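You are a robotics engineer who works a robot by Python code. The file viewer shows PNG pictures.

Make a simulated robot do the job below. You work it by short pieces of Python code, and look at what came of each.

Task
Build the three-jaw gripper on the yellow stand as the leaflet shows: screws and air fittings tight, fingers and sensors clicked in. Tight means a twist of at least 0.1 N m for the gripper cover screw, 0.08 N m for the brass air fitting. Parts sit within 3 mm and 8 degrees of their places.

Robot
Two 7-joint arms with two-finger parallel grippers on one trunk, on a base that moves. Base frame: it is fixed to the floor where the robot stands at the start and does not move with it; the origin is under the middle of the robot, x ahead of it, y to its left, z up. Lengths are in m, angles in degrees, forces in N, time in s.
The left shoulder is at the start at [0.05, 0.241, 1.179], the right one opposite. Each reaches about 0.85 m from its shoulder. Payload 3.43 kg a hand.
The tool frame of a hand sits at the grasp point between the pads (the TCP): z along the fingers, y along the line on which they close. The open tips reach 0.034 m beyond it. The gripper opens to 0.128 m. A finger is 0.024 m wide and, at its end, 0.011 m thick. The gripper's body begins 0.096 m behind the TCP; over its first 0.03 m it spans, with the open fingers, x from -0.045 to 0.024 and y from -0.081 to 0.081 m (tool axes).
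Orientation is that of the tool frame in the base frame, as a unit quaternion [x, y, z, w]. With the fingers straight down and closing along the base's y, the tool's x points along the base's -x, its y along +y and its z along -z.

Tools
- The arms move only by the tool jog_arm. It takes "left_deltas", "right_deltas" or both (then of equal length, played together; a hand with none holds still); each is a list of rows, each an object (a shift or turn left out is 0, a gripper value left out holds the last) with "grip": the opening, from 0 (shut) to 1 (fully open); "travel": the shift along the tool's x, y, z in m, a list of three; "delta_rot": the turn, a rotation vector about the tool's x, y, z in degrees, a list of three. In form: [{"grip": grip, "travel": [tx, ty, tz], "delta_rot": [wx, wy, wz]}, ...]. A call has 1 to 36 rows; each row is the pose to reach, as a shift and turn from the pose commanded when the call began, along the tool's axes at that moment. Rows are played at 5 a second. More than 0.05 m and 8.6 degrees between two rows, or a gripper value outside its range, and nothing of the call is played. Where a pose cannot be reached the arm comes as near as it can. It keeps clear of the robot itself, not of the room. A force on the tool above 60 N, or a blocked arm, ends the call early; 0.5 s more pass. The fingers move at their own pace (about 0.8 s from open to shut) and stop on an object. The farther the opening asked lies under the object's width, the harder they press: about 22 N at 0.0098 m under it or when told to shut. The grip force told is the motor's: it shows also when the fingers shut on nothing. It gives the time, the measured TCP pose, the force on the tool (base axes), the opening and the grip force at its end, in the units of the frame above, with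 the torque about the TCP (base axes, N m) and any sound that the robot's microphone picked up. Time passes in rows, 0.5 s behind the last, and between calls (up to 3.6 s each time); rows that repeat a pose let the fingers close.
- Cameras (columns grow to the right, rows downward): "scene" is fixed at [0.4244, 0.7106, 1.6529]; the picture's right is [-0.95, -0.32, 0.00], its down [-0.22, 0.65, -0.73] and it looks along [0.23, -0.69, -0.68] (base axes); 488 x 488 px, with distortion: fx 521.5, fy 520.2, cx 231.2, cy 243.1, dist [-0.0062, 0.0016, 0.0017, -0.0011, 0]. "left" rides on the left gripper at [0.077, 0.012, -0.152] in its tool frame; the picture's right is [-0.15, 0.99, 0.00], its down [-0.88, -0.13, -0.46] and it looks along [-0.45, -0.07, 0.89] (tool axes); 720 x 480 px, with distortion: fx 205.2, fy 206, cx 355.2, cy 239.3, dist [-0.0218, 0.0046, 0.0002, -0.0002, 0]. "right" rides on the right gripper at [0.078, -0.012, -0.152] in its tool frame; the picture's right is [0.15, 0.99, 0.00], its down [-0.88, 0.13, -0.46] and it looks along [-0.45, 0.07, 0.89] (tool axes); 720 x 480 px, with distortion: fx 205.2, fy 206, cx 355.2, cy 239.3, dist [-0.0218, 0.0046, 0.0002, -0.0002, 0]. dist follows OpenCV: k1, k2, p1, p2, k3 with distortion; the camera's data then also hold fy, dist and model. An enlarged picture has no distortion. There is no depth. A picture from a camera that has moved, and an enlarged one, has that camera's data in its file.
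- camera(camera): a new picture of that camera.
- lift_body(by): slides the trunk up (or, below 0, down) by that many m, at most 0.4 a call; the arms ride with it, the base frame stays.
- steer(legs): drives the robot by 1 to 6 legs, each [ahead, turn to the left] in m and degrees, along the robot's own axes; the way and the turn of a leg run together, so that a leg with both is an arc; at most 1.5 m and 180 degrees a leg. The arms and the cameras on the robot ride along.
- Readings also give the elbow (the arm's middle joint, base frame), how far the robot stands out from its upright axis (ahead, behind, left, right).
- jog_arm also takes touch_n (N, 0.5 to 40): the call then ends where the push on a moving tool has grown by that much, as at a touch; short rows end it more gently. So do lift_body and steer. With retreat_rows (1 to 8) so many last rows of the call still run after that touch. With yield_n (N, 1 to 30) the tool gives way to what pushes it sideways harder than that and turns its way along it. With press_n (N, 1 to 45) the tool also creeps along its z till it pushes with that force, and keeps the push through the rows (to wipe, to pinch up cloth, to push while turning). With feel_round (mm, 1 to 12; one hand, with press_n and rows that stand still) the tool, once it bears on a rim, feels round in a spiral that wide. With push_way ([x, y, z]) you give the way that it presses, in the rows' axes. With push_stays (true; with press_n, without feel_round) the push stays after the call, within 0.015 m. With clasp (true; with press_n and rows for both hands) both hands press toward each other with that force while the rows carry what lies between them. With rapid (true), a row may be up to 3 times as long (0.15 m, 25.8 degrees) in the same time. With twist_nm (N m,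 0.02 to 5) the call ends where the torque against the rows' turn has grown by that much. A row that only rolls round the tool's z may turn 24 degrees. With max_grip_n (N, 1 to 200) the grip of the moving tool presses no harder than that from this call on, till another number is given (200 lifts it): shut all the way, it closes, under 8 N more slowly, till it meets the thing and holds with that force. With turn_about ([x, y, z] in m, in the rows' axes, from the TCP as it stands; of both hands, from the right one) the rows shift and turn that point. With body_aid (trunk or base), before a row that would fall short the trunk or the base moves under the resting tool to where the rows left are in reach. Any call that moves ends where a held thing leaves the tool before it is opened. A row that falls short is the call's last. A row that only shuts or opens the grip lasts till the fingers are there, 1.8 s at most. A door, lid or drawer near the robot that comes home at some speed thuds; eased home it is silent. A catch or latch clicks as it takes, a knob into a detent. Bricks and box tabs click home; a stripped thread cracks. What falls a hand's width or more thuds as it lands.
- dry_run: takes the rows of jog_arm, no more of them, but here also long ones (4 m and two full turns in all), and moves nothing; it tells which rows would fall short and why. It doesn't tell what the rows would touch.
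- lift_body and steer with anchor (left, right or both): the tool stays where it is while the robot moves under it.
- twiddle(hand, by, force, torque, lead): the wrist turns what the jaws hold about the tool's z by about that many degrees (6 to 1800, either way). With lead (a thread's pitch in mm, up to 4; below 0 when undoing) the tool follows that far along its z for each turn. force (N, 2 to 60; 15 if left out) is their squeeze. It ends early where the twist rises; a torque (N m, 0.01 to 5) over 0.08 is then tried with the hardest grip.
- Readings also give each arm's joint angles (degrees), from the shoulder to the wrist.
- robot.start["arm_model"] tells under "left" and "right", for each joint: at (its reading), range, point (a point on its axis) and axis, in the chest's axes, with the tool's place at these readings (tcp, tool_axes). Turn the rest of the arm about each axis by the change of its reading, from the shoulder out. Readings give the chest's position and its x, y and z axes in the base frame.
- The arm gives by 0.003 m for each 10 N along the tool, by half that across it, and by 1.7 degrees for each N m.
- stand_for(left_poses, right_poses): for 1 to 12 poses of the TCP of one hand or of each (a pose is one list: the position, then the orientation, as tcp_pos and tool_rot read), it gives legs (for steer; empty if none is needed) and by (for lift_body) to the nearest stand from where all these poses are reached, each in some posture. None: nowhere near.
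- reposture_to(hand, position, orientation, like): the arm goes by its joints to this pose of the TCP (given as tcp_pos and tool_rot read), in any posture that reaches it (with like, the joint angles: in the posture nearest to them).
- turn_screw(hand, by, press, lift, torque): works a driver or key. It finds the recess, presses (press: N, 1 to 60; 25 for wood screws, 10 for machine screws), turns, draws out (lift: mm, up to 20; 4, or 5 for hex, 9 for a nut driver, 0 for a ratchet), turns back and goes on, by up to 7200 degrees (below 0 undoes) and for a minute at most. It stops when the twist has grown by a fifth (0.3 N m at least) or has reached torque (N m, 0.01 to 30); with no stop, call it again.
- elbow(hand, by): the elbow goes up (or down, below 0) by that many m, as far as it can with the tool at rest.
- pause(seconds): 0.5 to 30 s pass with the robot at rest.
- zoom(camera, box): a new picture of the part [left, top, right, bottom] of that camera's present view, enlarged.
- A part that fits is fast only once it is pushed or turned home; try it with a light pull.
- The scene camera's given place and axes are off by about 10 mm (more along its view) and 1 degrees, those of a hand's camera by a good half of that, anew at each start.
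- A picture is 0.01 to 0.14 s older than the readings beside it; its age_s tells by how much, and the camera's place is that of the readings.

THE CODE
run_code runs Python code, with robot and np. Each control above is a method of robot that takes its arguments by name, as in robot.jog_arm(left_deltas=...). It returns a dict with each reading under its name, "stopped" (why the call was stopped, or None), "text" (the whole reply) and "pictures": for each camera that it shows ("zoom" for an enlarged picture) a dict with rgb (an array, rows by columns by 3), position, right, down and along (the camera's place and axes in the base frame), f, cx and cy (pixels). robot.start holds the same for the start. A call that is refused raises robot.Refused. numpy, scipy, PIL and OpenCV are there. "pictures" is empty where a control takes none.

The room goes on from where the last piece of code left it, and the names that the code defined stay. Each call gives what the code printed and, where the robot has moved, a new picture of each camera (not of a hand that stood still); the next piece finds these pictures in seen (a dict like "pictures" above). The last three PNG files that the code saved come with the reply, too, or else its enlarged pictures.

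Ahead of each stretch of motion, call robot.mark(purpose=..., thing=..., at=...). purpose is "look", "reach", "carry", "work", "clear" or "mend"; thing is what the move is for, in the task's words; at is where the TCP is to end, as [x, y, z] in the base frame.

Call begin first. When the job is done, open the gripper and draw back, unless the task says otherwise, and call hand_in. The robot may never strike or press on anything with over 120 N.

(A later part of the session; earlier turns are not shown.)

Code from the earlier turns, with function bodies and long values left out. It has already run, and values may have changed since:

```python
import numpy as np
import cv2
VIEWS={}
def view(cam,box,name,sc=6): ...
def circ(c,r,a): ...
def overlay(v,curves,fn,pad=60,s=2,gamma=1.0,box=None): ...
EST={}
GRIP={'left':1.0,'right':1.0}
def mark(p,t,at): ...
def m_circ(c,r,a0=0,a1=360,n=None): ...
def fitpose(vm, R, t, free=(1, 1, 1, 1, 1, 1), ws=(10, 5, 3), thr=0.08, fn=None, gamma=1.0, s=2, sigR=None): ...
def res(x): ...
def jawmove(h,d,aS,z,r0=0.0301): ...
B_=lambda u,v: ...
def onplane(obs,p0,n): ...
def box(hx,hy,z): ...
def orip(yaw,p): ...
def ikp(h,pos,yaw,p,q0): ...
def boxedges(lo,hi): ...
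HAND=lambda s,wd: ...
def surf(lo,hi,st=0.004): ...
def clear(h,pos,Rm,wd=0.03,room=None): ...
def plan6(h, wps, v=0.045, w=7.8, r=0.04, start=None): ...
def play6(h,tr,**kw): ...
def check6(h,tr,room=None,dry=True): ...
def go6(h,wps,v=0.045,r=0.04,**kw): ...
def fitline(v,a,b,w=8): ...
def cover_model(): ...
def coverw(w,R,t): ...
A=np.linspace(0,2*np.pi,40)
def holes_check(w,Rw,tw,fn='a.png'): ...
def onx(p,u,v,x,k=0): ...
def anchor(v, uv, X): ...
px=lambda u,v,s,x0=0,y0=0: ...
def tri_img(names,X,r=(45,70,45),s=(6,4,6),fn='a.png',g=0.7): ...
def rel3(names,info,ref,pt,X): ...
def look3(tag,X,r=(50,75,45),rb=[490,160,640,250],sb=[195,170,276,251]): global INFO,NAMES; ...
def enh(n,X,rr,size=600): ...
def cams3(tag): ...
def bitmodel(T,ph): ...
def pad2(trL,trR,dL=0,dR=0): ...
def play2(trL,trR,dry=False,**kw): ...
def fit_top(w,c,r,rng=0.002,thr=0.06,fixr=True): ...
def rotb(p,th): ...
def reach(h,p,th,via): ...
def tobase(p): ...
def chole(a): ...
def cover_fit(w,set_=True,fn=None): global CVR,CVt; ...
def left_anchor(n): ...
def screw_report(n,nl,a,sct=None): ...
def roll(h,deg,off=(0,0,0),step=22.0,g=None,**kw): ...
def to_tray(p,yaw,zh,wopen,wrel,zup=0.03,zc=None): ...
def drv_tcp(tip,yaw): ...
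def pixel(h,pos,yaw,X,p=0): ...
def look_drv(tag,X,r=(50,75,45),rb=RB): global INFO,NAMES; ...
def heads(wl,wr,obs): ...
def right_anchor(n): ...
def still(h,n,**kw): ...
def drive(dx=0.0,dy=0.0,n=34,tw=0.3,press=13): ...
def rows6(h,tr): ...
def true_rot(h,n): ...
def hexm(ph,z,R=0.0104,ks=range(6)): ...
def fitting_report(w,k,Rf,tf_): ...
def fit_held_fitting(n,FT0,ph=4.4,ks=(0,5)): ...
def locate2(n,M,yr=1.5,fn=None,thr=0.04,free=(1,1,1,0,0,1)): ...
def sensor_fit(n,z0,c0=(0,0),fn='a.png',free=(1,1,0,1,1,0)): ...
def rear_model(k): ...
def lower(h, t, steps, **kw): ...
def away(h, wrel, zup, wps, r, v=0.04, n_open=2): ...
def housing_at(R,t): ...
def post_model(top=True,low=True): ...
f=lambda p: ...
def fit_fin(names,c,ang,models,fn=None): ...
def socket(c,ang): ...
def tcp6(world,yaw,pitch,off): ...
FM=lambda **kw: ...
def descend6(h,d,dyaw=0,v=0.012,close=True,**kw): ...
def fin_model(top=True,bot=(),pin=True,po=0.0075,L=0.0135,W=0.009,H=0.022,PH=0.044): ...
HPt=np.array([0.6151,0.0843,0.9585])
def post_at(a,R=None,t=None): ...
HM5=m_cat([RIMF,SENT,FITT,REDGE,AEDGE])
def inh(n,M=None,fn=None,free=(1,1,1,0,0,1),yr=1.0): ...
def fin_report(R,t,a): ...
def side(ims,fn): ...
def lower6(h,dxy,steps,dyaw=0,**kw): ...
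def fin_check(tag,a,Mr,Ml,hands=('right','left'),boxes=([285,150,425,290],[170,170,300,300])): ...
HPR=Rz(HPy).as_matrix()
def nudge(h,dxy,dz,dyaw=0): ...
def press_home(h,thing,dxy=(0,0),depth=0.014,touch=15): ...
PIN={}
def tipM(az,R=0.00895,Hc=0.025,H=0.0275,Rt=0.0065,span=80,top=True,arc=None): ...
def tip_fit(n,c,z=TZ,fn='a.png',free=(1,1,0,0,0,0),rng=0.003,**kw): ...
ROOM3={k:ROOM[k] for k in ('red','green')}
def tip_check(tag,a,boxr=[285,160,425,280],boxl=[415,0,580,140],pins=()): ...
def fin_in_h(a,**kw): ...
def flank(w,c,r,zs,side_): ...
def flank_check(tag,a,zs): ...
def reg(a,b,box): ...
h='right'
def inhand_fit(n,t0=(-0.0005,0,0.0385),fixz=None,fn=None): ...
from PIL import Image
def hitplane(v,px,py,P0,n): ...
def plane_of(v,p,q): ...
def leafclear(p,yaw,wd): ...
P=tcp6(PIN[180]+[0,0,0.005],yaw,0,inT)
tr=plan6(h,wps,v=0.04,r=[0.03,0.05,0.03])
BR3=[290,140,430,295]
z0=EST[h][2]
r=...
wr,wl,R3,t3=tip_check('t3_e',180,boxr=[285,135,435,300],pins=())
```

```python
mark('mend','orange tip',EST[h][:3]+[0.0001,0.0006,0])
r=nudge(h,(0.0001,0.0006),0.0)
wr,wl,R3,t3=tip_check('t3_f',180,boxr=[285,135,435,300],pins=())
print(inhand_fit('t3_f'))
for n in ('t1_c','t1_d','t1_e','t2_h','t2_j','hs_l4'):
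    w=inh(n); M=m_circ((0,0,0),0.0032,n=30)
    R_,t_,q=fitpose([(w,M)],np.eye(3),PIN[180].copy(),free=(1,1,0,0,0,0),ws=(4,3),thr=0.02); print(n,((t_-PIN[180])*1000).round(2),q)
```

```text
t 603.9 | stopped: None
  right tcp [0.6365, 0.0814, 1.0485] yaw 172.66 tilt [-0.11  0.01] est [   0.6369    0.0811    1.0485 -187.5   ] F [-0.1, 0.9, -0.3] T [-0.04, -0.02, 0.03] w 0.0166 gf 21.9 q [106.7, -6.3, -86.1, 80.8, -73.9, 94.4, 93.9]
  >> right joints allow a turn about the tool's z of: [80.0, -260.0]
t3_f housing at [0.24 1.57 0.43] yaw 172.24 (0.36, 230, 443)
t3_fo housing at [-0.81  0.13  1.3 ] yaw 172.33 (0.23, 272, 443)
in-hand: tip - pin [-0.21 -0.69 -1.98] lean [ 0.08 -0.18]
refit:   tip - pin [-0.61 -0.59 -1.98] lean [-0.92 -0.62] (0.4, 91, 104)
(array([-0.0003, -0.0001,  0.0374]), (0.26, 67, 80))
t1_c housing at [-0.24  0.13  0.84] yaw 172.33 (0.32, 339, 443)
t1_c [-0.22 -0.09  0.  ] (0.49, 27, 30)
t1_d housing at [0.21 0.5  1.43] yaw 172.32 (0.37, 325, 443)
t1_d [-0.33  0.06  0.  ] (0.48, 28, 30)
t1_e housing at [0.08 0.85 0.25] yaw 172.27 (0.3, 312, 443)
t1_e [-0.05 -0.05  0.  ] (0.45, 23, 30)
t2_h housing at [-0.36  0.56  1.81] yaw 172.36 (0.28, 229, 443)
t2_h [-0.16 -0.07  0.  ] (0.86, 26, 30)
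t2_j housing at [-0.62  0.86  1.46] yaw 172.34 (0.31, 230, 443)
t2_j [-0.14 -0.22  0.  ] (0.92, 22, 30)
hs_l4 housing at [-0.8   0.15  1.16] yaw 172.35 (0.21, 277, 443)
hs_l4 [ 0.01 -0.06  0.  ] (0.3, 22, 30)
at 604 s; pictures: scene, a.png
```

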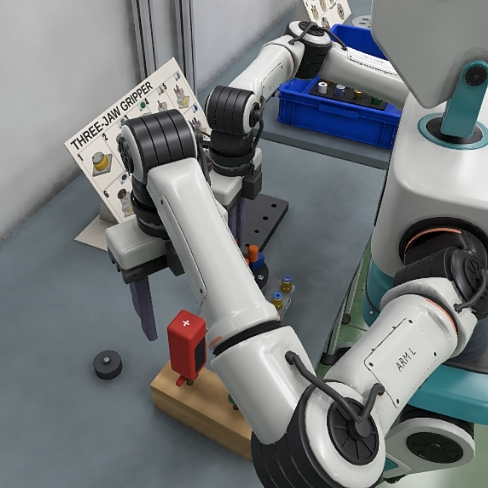

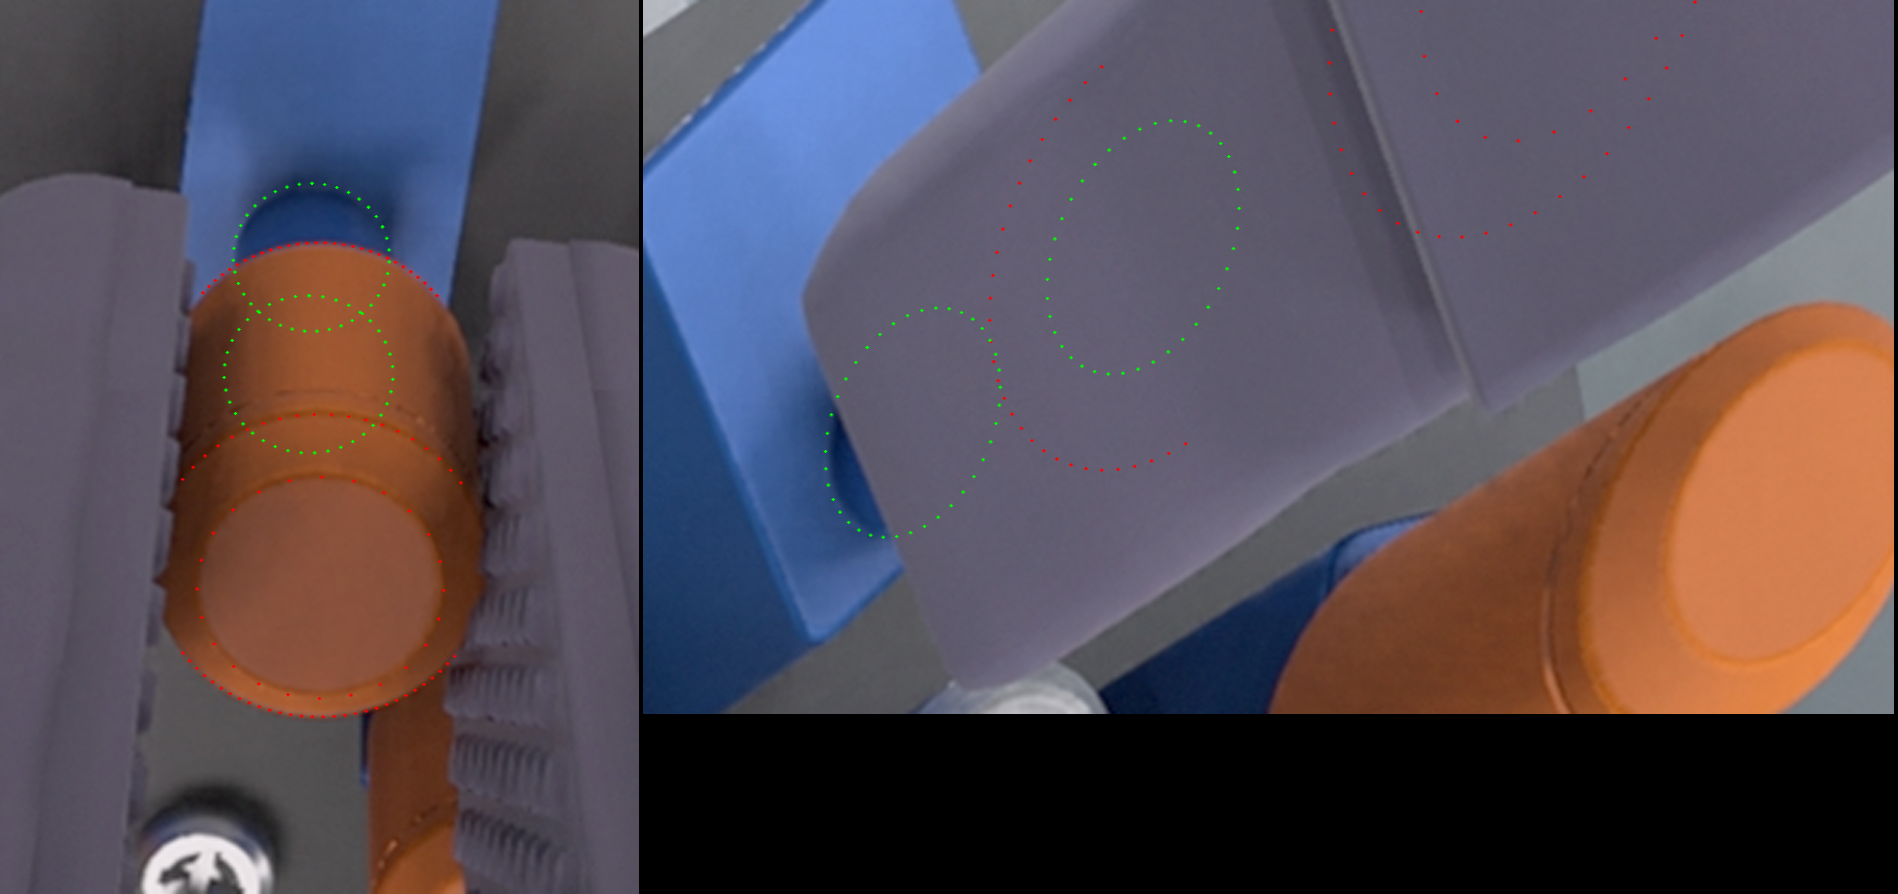

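```python
mark('carry','orange tip',EST[h][:3]+[0.0001,0.0002,-0.0165])
z0=EST[h][2]
e=EST[h]
rows=[(0.0001,0.0003,0.0002),(0.0001,0.0003,0.0008),(0.0001,0.0003,0.0016),(0.0001,0.0002,0.0026),(0.0001,0.0002,0.004),(0.0001,0.0001,0.006),(0.0001,0.0001,0.009),(0.0001,0.0001,0.012),(0.0001,0.0001,0.015),(0.0001,0.0001,0.0165)]
r=play6(h,np.array([[e[0]+a,e[1]+b,e[2]-c,e[3],GRIP[h],0] for a,b,c in rows]),touch_n=6)
print(EST[h][2]-z0)
if not r['stopped']:
    r=press_home(h,'orange tip',(0,0),depth=0.013,touch=14); print(EST[h][2]-z0)
wr,wl,R3,t3=tip_check('t3_g',180,boxr=[285,135,435,300],pins=())
```

```text
t 606.4 | stopped: None
  right tcp [0.6366, 0.0818, 1.0309] yaw 172.66 tilt [-0.11  0.01] est [   0.637     0.0812    1.032  -187.5   ] F [0.3, 0.4, -0.4] T [0.04, 0.01, 0.0] w 0.0166 gf 21.7 q [105.2, -6.2, -87.5, 81.8, -75.1, 92.8, 94.5]
  >> right joints allow a turn about the tool's z of: [80.0, -260.0]
-0.01649999999999996
t 608.8 | stopped: stopped in row 9 (right hand): the force on the tool changed by as much as was asked; the commanded pose now lies on the row's line, as far along as the tool got
  right tcp [0.6358, 0.0824, 1.0305] yaw 172.66 tilt [-0.11  0.01] est [   0.637     0.0812    1.0305 -187.5   ] F [0.7, -0.8, -0.5] T [-0.02, 0.0, -0.01] w 0.0166 gf 21.3 q [104.9, -6.2, -87.7, 82.0, -75.3, 92.5, 94.5]
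  >> right joints allow a turn about the tool's z of: [80.0, -260.0]
  >> stopped in row 9 (right hand): the force on the tool changed by as much as was asked; the commanded pose now lies on the row's line, as far along as the tool got
-0.017996828046744406
t3_g housing at [-0.64  1.47  1.24] yaw 172.33 (0.35, 254, 443)
t3_go housing at [-0.72  0.08  1.35] yaw 172.33 (0.23, 268, 443)
in-hand: tip - pin [ -0.48  -0.03 -21.79] lean [ 0.08 -0.14]
refit:   tip - pin [ -0.94  -0.01 -21.79] lean [-0.72 -0.52] (0.33, 90, 104)
at 609 s; pictures: scene, right, a.png
```

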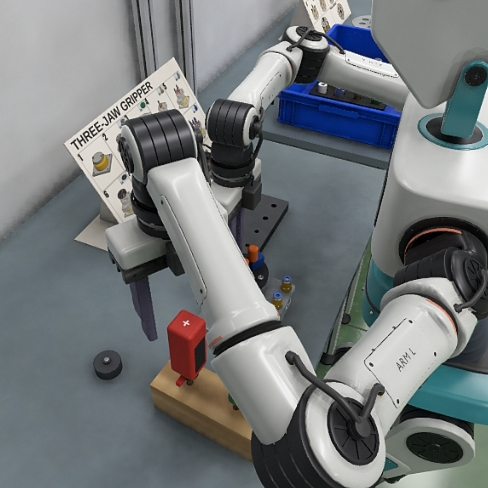

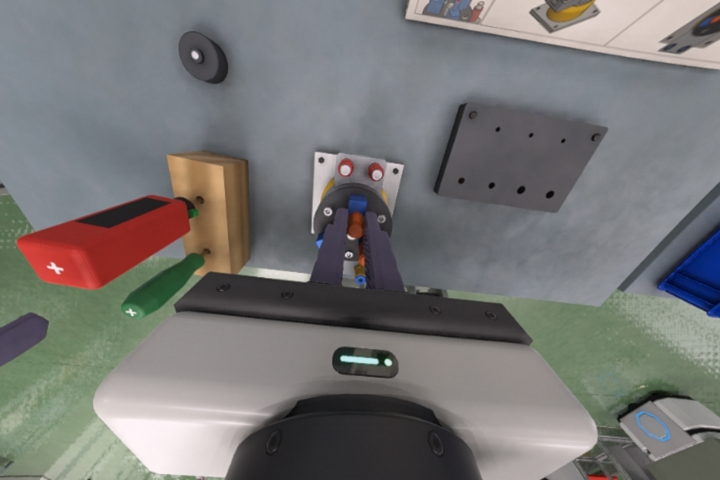

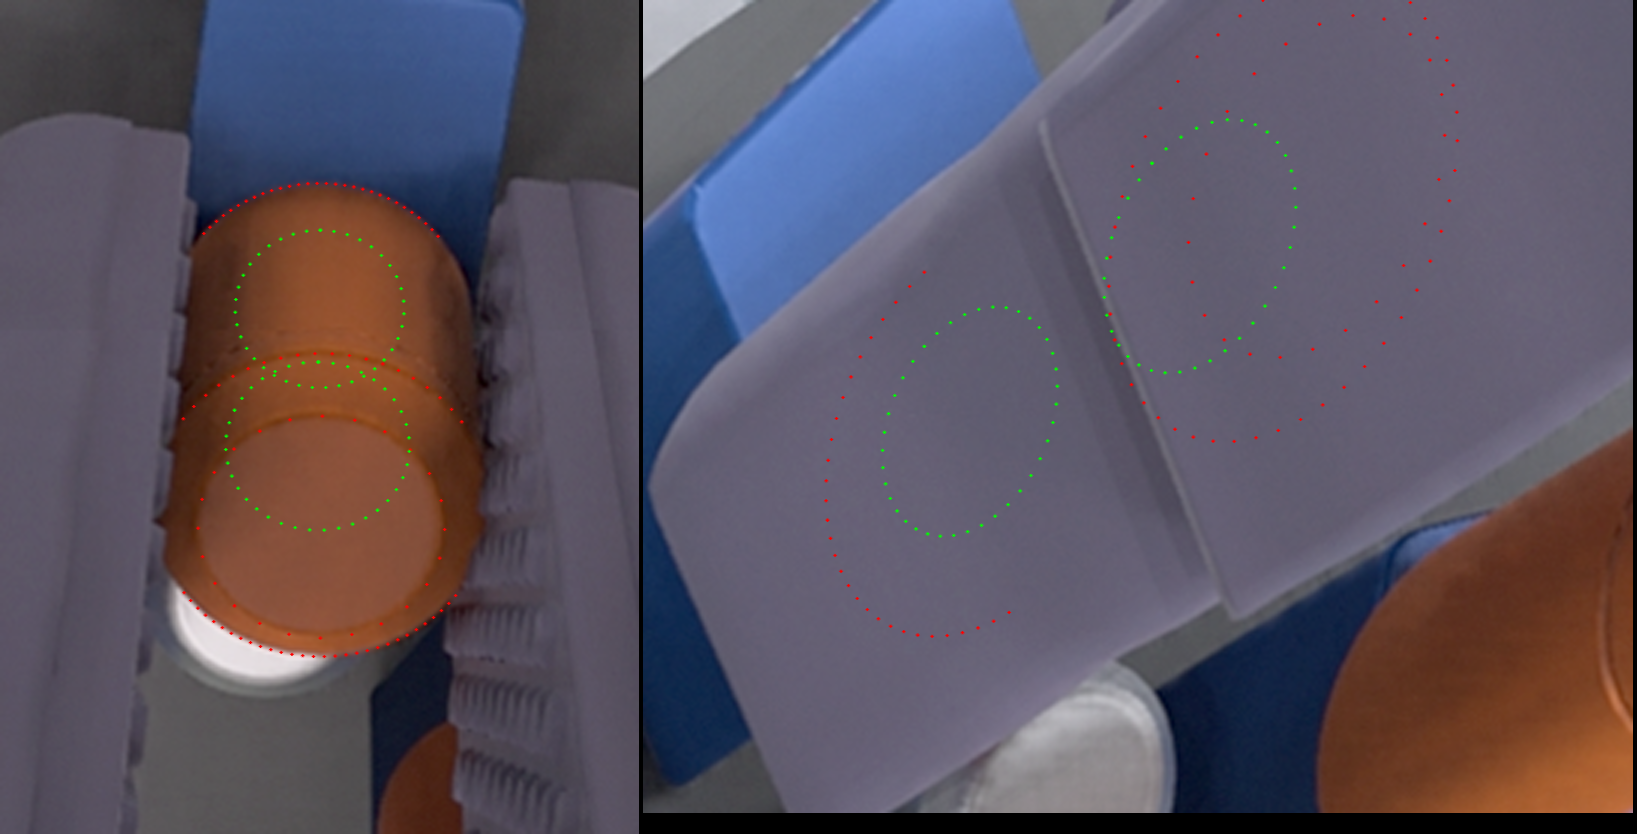

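```python
ROOM3['pin180']=(ROOM3['pin180'][0],0,(0.009,0.009),(0.96,1.0165))
tr=away(h,0.024,0.05,[(0.60,-0.09,1.13,-180,0.07)],r=[0.02])
for p in tr:
    c=clear(h,p[:3],orip(p[3],0).as_matrix(),p[4]*0.128,ROOM3); k=sorted(c,key=c.get)[:3]
    print(p.round(3),{a:c[a] for a in k})
txt=robot.dry_run(**{h+'_deltas':rows6(h,tr)})['text']; print(txt); assert 'every row is in reach' in txt
mark('clear','orange tip',tr[-1][:3]); r=play6(h,tr[:2])
assert r['right_gripper_width']>0.021
r=play6(h,tr[2:])
view('left',[415,0,580,140],'fin_l'); Image.fromarray(VIEWS['fin_l']['rgb']).save('b.png')
```

```text
[   0.637    0.081    1.03  -187.5      0.188    0.   ] {'pin180': -8, 'fin180': 7, 'pin300': 10}
[   0.637    0.081    1.03  -187.5      0.188    0.   ] {'pin180': -8, 'fin180': 7, 'pin300': 10}
[   0.637    0.081    1.043 -187.5      0.188    0.   ] {'pin180': -8, 'pin300': 10, 'pin60': 11}
[   0.637    0.081    1.067 -187.477    0.189    0.   ] {'pin180': 16, 'pin60': 19, 'pin300': 19}
[   0.632    0.057    1.088 -186.427    0.239    0.   ] {'pin180': 37, 'pin60': 38, 'pin300': 38}
[   0.625    0.024    1.097 -185.005    0.307    0.   ] {'pin60': 46, 'pin180': 49, 'pin300': 60}
[   0.618   -0.008    1.106 -183.583    0.375    0.   ] {'pin60': 63, 'pin180': 71, 'fin60': 85}
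[   0.611   -0.041    1.116 -182.161    0.443    0.   ] {'pin60': 87, 'pin180': 98, 'fin60': 103}
[   0.606   -0.063    1.122 -181.166    0.491    0.   ] {'pin60': 106, 'pin180': 117, 'fin60': 118}
[   0.603   -0.078    1.127 -180.526    0.522    0.   ] {'pin60': 118, 'fin60': 129, 'pin180': 130}
[   0.601   -0.086    1.129 -180.185    0.538    0.   ] {'pin60': 125, 'fin60': 135, 'pin180': 137}
[   0.6     -0.089    1.13  -180.043    0.545    0.   ] {'pin60': 128, 'fin60': 138, 'pin180': 140}
[   0.6     -0.09     1.13  -180.       0.547    0.   ] {'pin60': 129, 'fin60': 138, 'pin180': 140}
every row is in reach
t 609.7 | stopped: None
  right tcp [0.6359, 0.0824, 1.0306] yaw 172.66 tilt [-0.11  0.01] est [   0.637     0.0812    1.0305 -187.5   ] F [-0.6, 0.9, -0.1] T [0.0, -0.02, -0.01] w 0.0237 gf 0.0 q [104.9, -6.2, -87.7, 82.0, -75.3, 92.6, 94.5]
  >> right joints allow a turn about the tool's z of: [80.0, -260.0]
t 612.3 | stopped: None
  right tcp [0.5992, -0.0915, 1.1285] yaw 179.88 tilt [0.23 0.34] est [   0.6    -0.09    1.13 -180.  ] F [-1.0, -0.1, -0.5] T [0.02, 0.0, -0.03] w 0.0694 gf 0.1 q [114.4, 24.6, -79.0, 107.7, -61.9, 102.0, 86.9]
  >> right joints allow a turn about the tool's z of: [130.0, -260.0]
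at 612 s; pictures: scene, right, b.png
```

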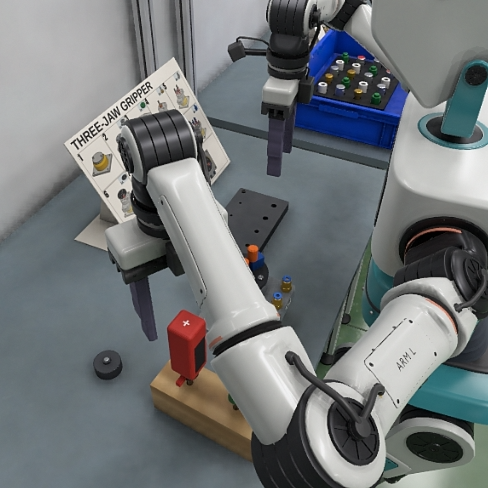

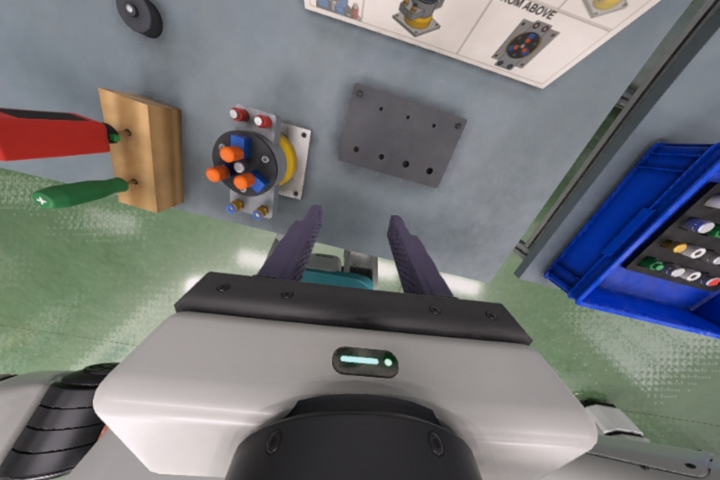

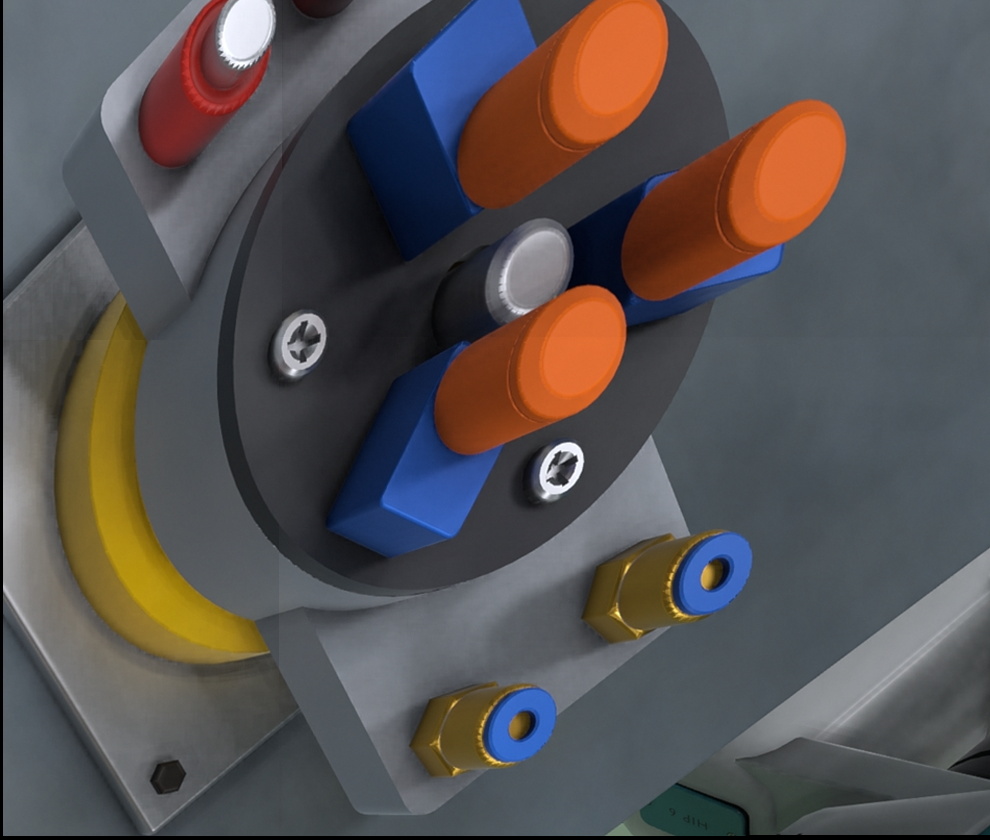

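```python
view('right',[190,90,325,230],'fin_r'); Image.fromarray(VIEWS['fin_r']['rgb']).save('a.png')
wr=inh('fin_r'); wl=inh('fin_l')
for a in (60,180,300):
    tg=PIN[a]-[0,0,0.0215]
    Ms=[]
    for w in (wr,wl):
        az=np.degrees(np.arctan2(*(w['position'][:2]-tg[:2])[::-1])); Ms.append((w,tipM(az,R=0.0089,span=70)))
    R_,t_,q=fitpose(Ms,np.eye(3),tg.copy(),free=(1,1,1,1,1,0),ws=(7,5,3),thr=0.03)
    print(a,'tip foot - pin top',((t_-PIN[a])*1000).round(1),'lean',np.degrees(R_[:2,2]).round(1),q)
view('right',[370,0,580,80],'fin_leaf',sc=6); Image.fromarray(VIEWS['fin_leaf']['rgb']).save('b.png')
s0=robot.start['pictures']['scene']['rgb']; s1=robot.camera(camera='scene')['pictures']['scene']['rgb']
Image.fromarray(cv2.resize(np.hstack([s0,s1]),None,fx=2,fy=2,interpolation=cv2.INTER_CUBIC)).save('c.png')
```

```text
fin_r housing at [-0.05 -0.43  0.8 ] yaw 172.30 (0.27, 340, 443)
fin_l housing at [-0.79 -0.09  1.15] yaw 172.34 (0.2, 280, 443)
60 tip foot - pin top [ -0.7   0.4 -21. ] lean [-0.7 -0. ] (0.52, 160, 204)
180 tip foot - pin top [ -0.5   0.1 -21.2] lean [-0.7 -0.3] (0.39, 147, 204)
300 tip foot - pin top [ -0.2   0.2 -21.4] lean [-0.6 -0.6] (0.46, 158, 204)
at 612 s; pictures: a.png, b.png, c.png
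```

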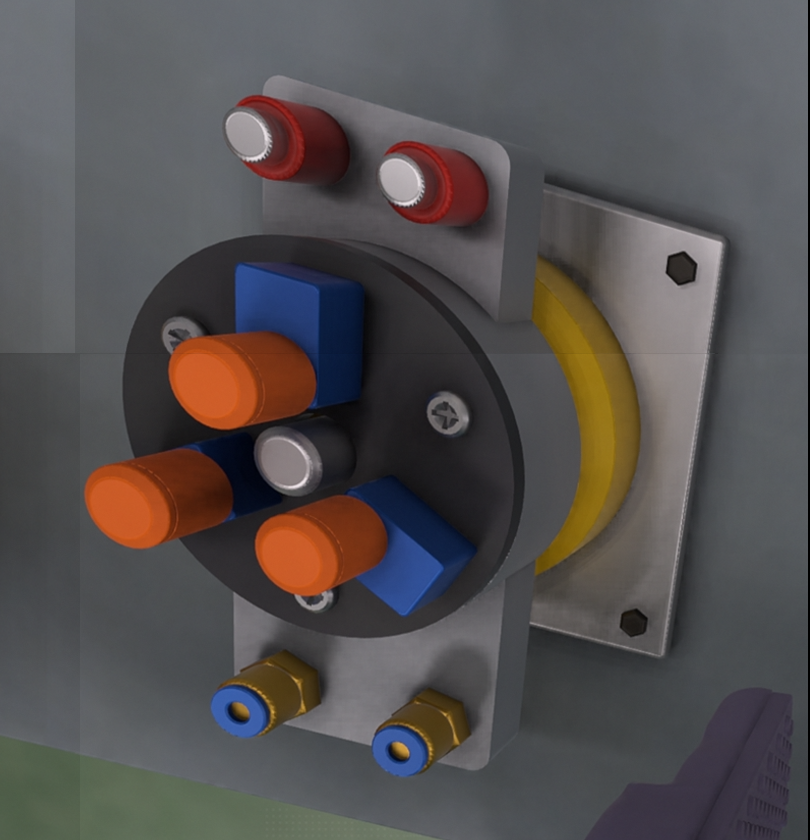

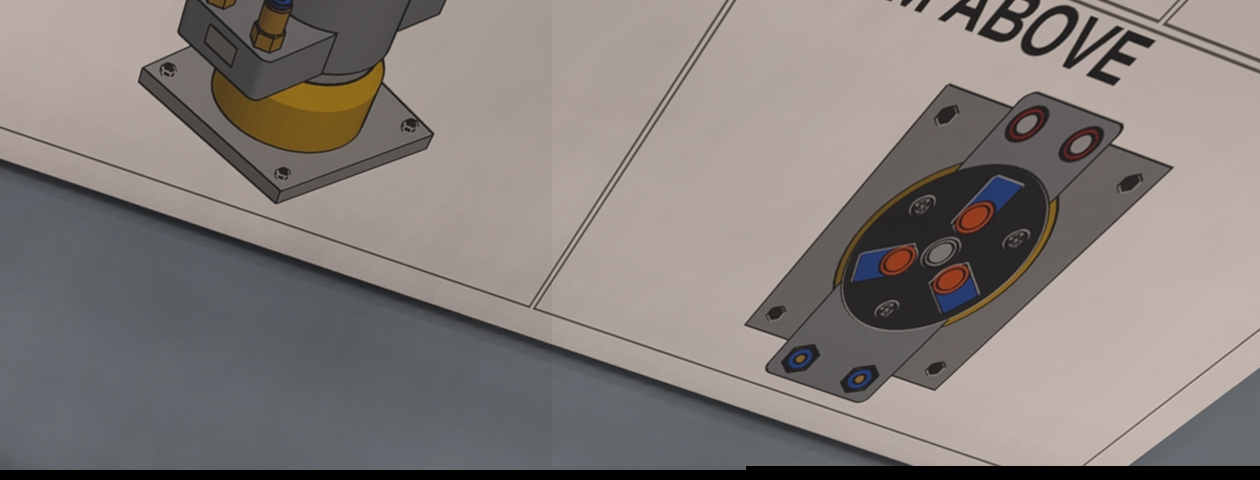

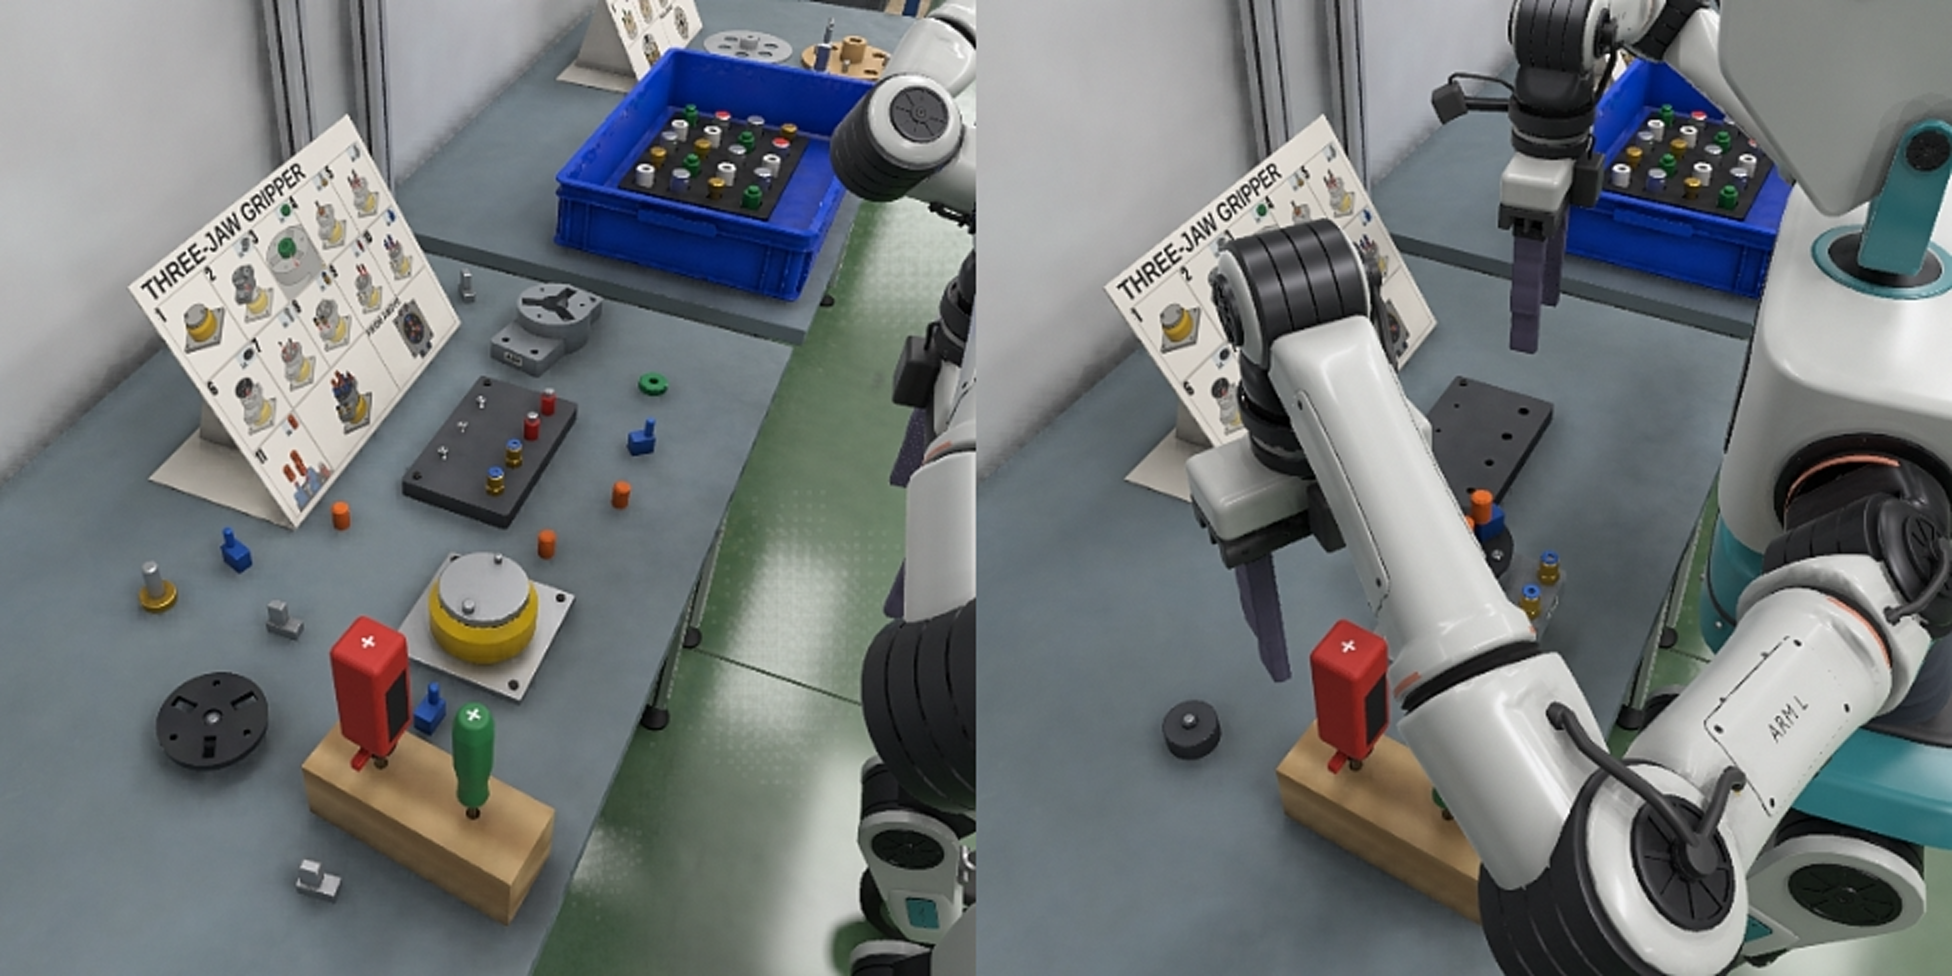

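Request:
hand_in()

```text
Handed in.
```

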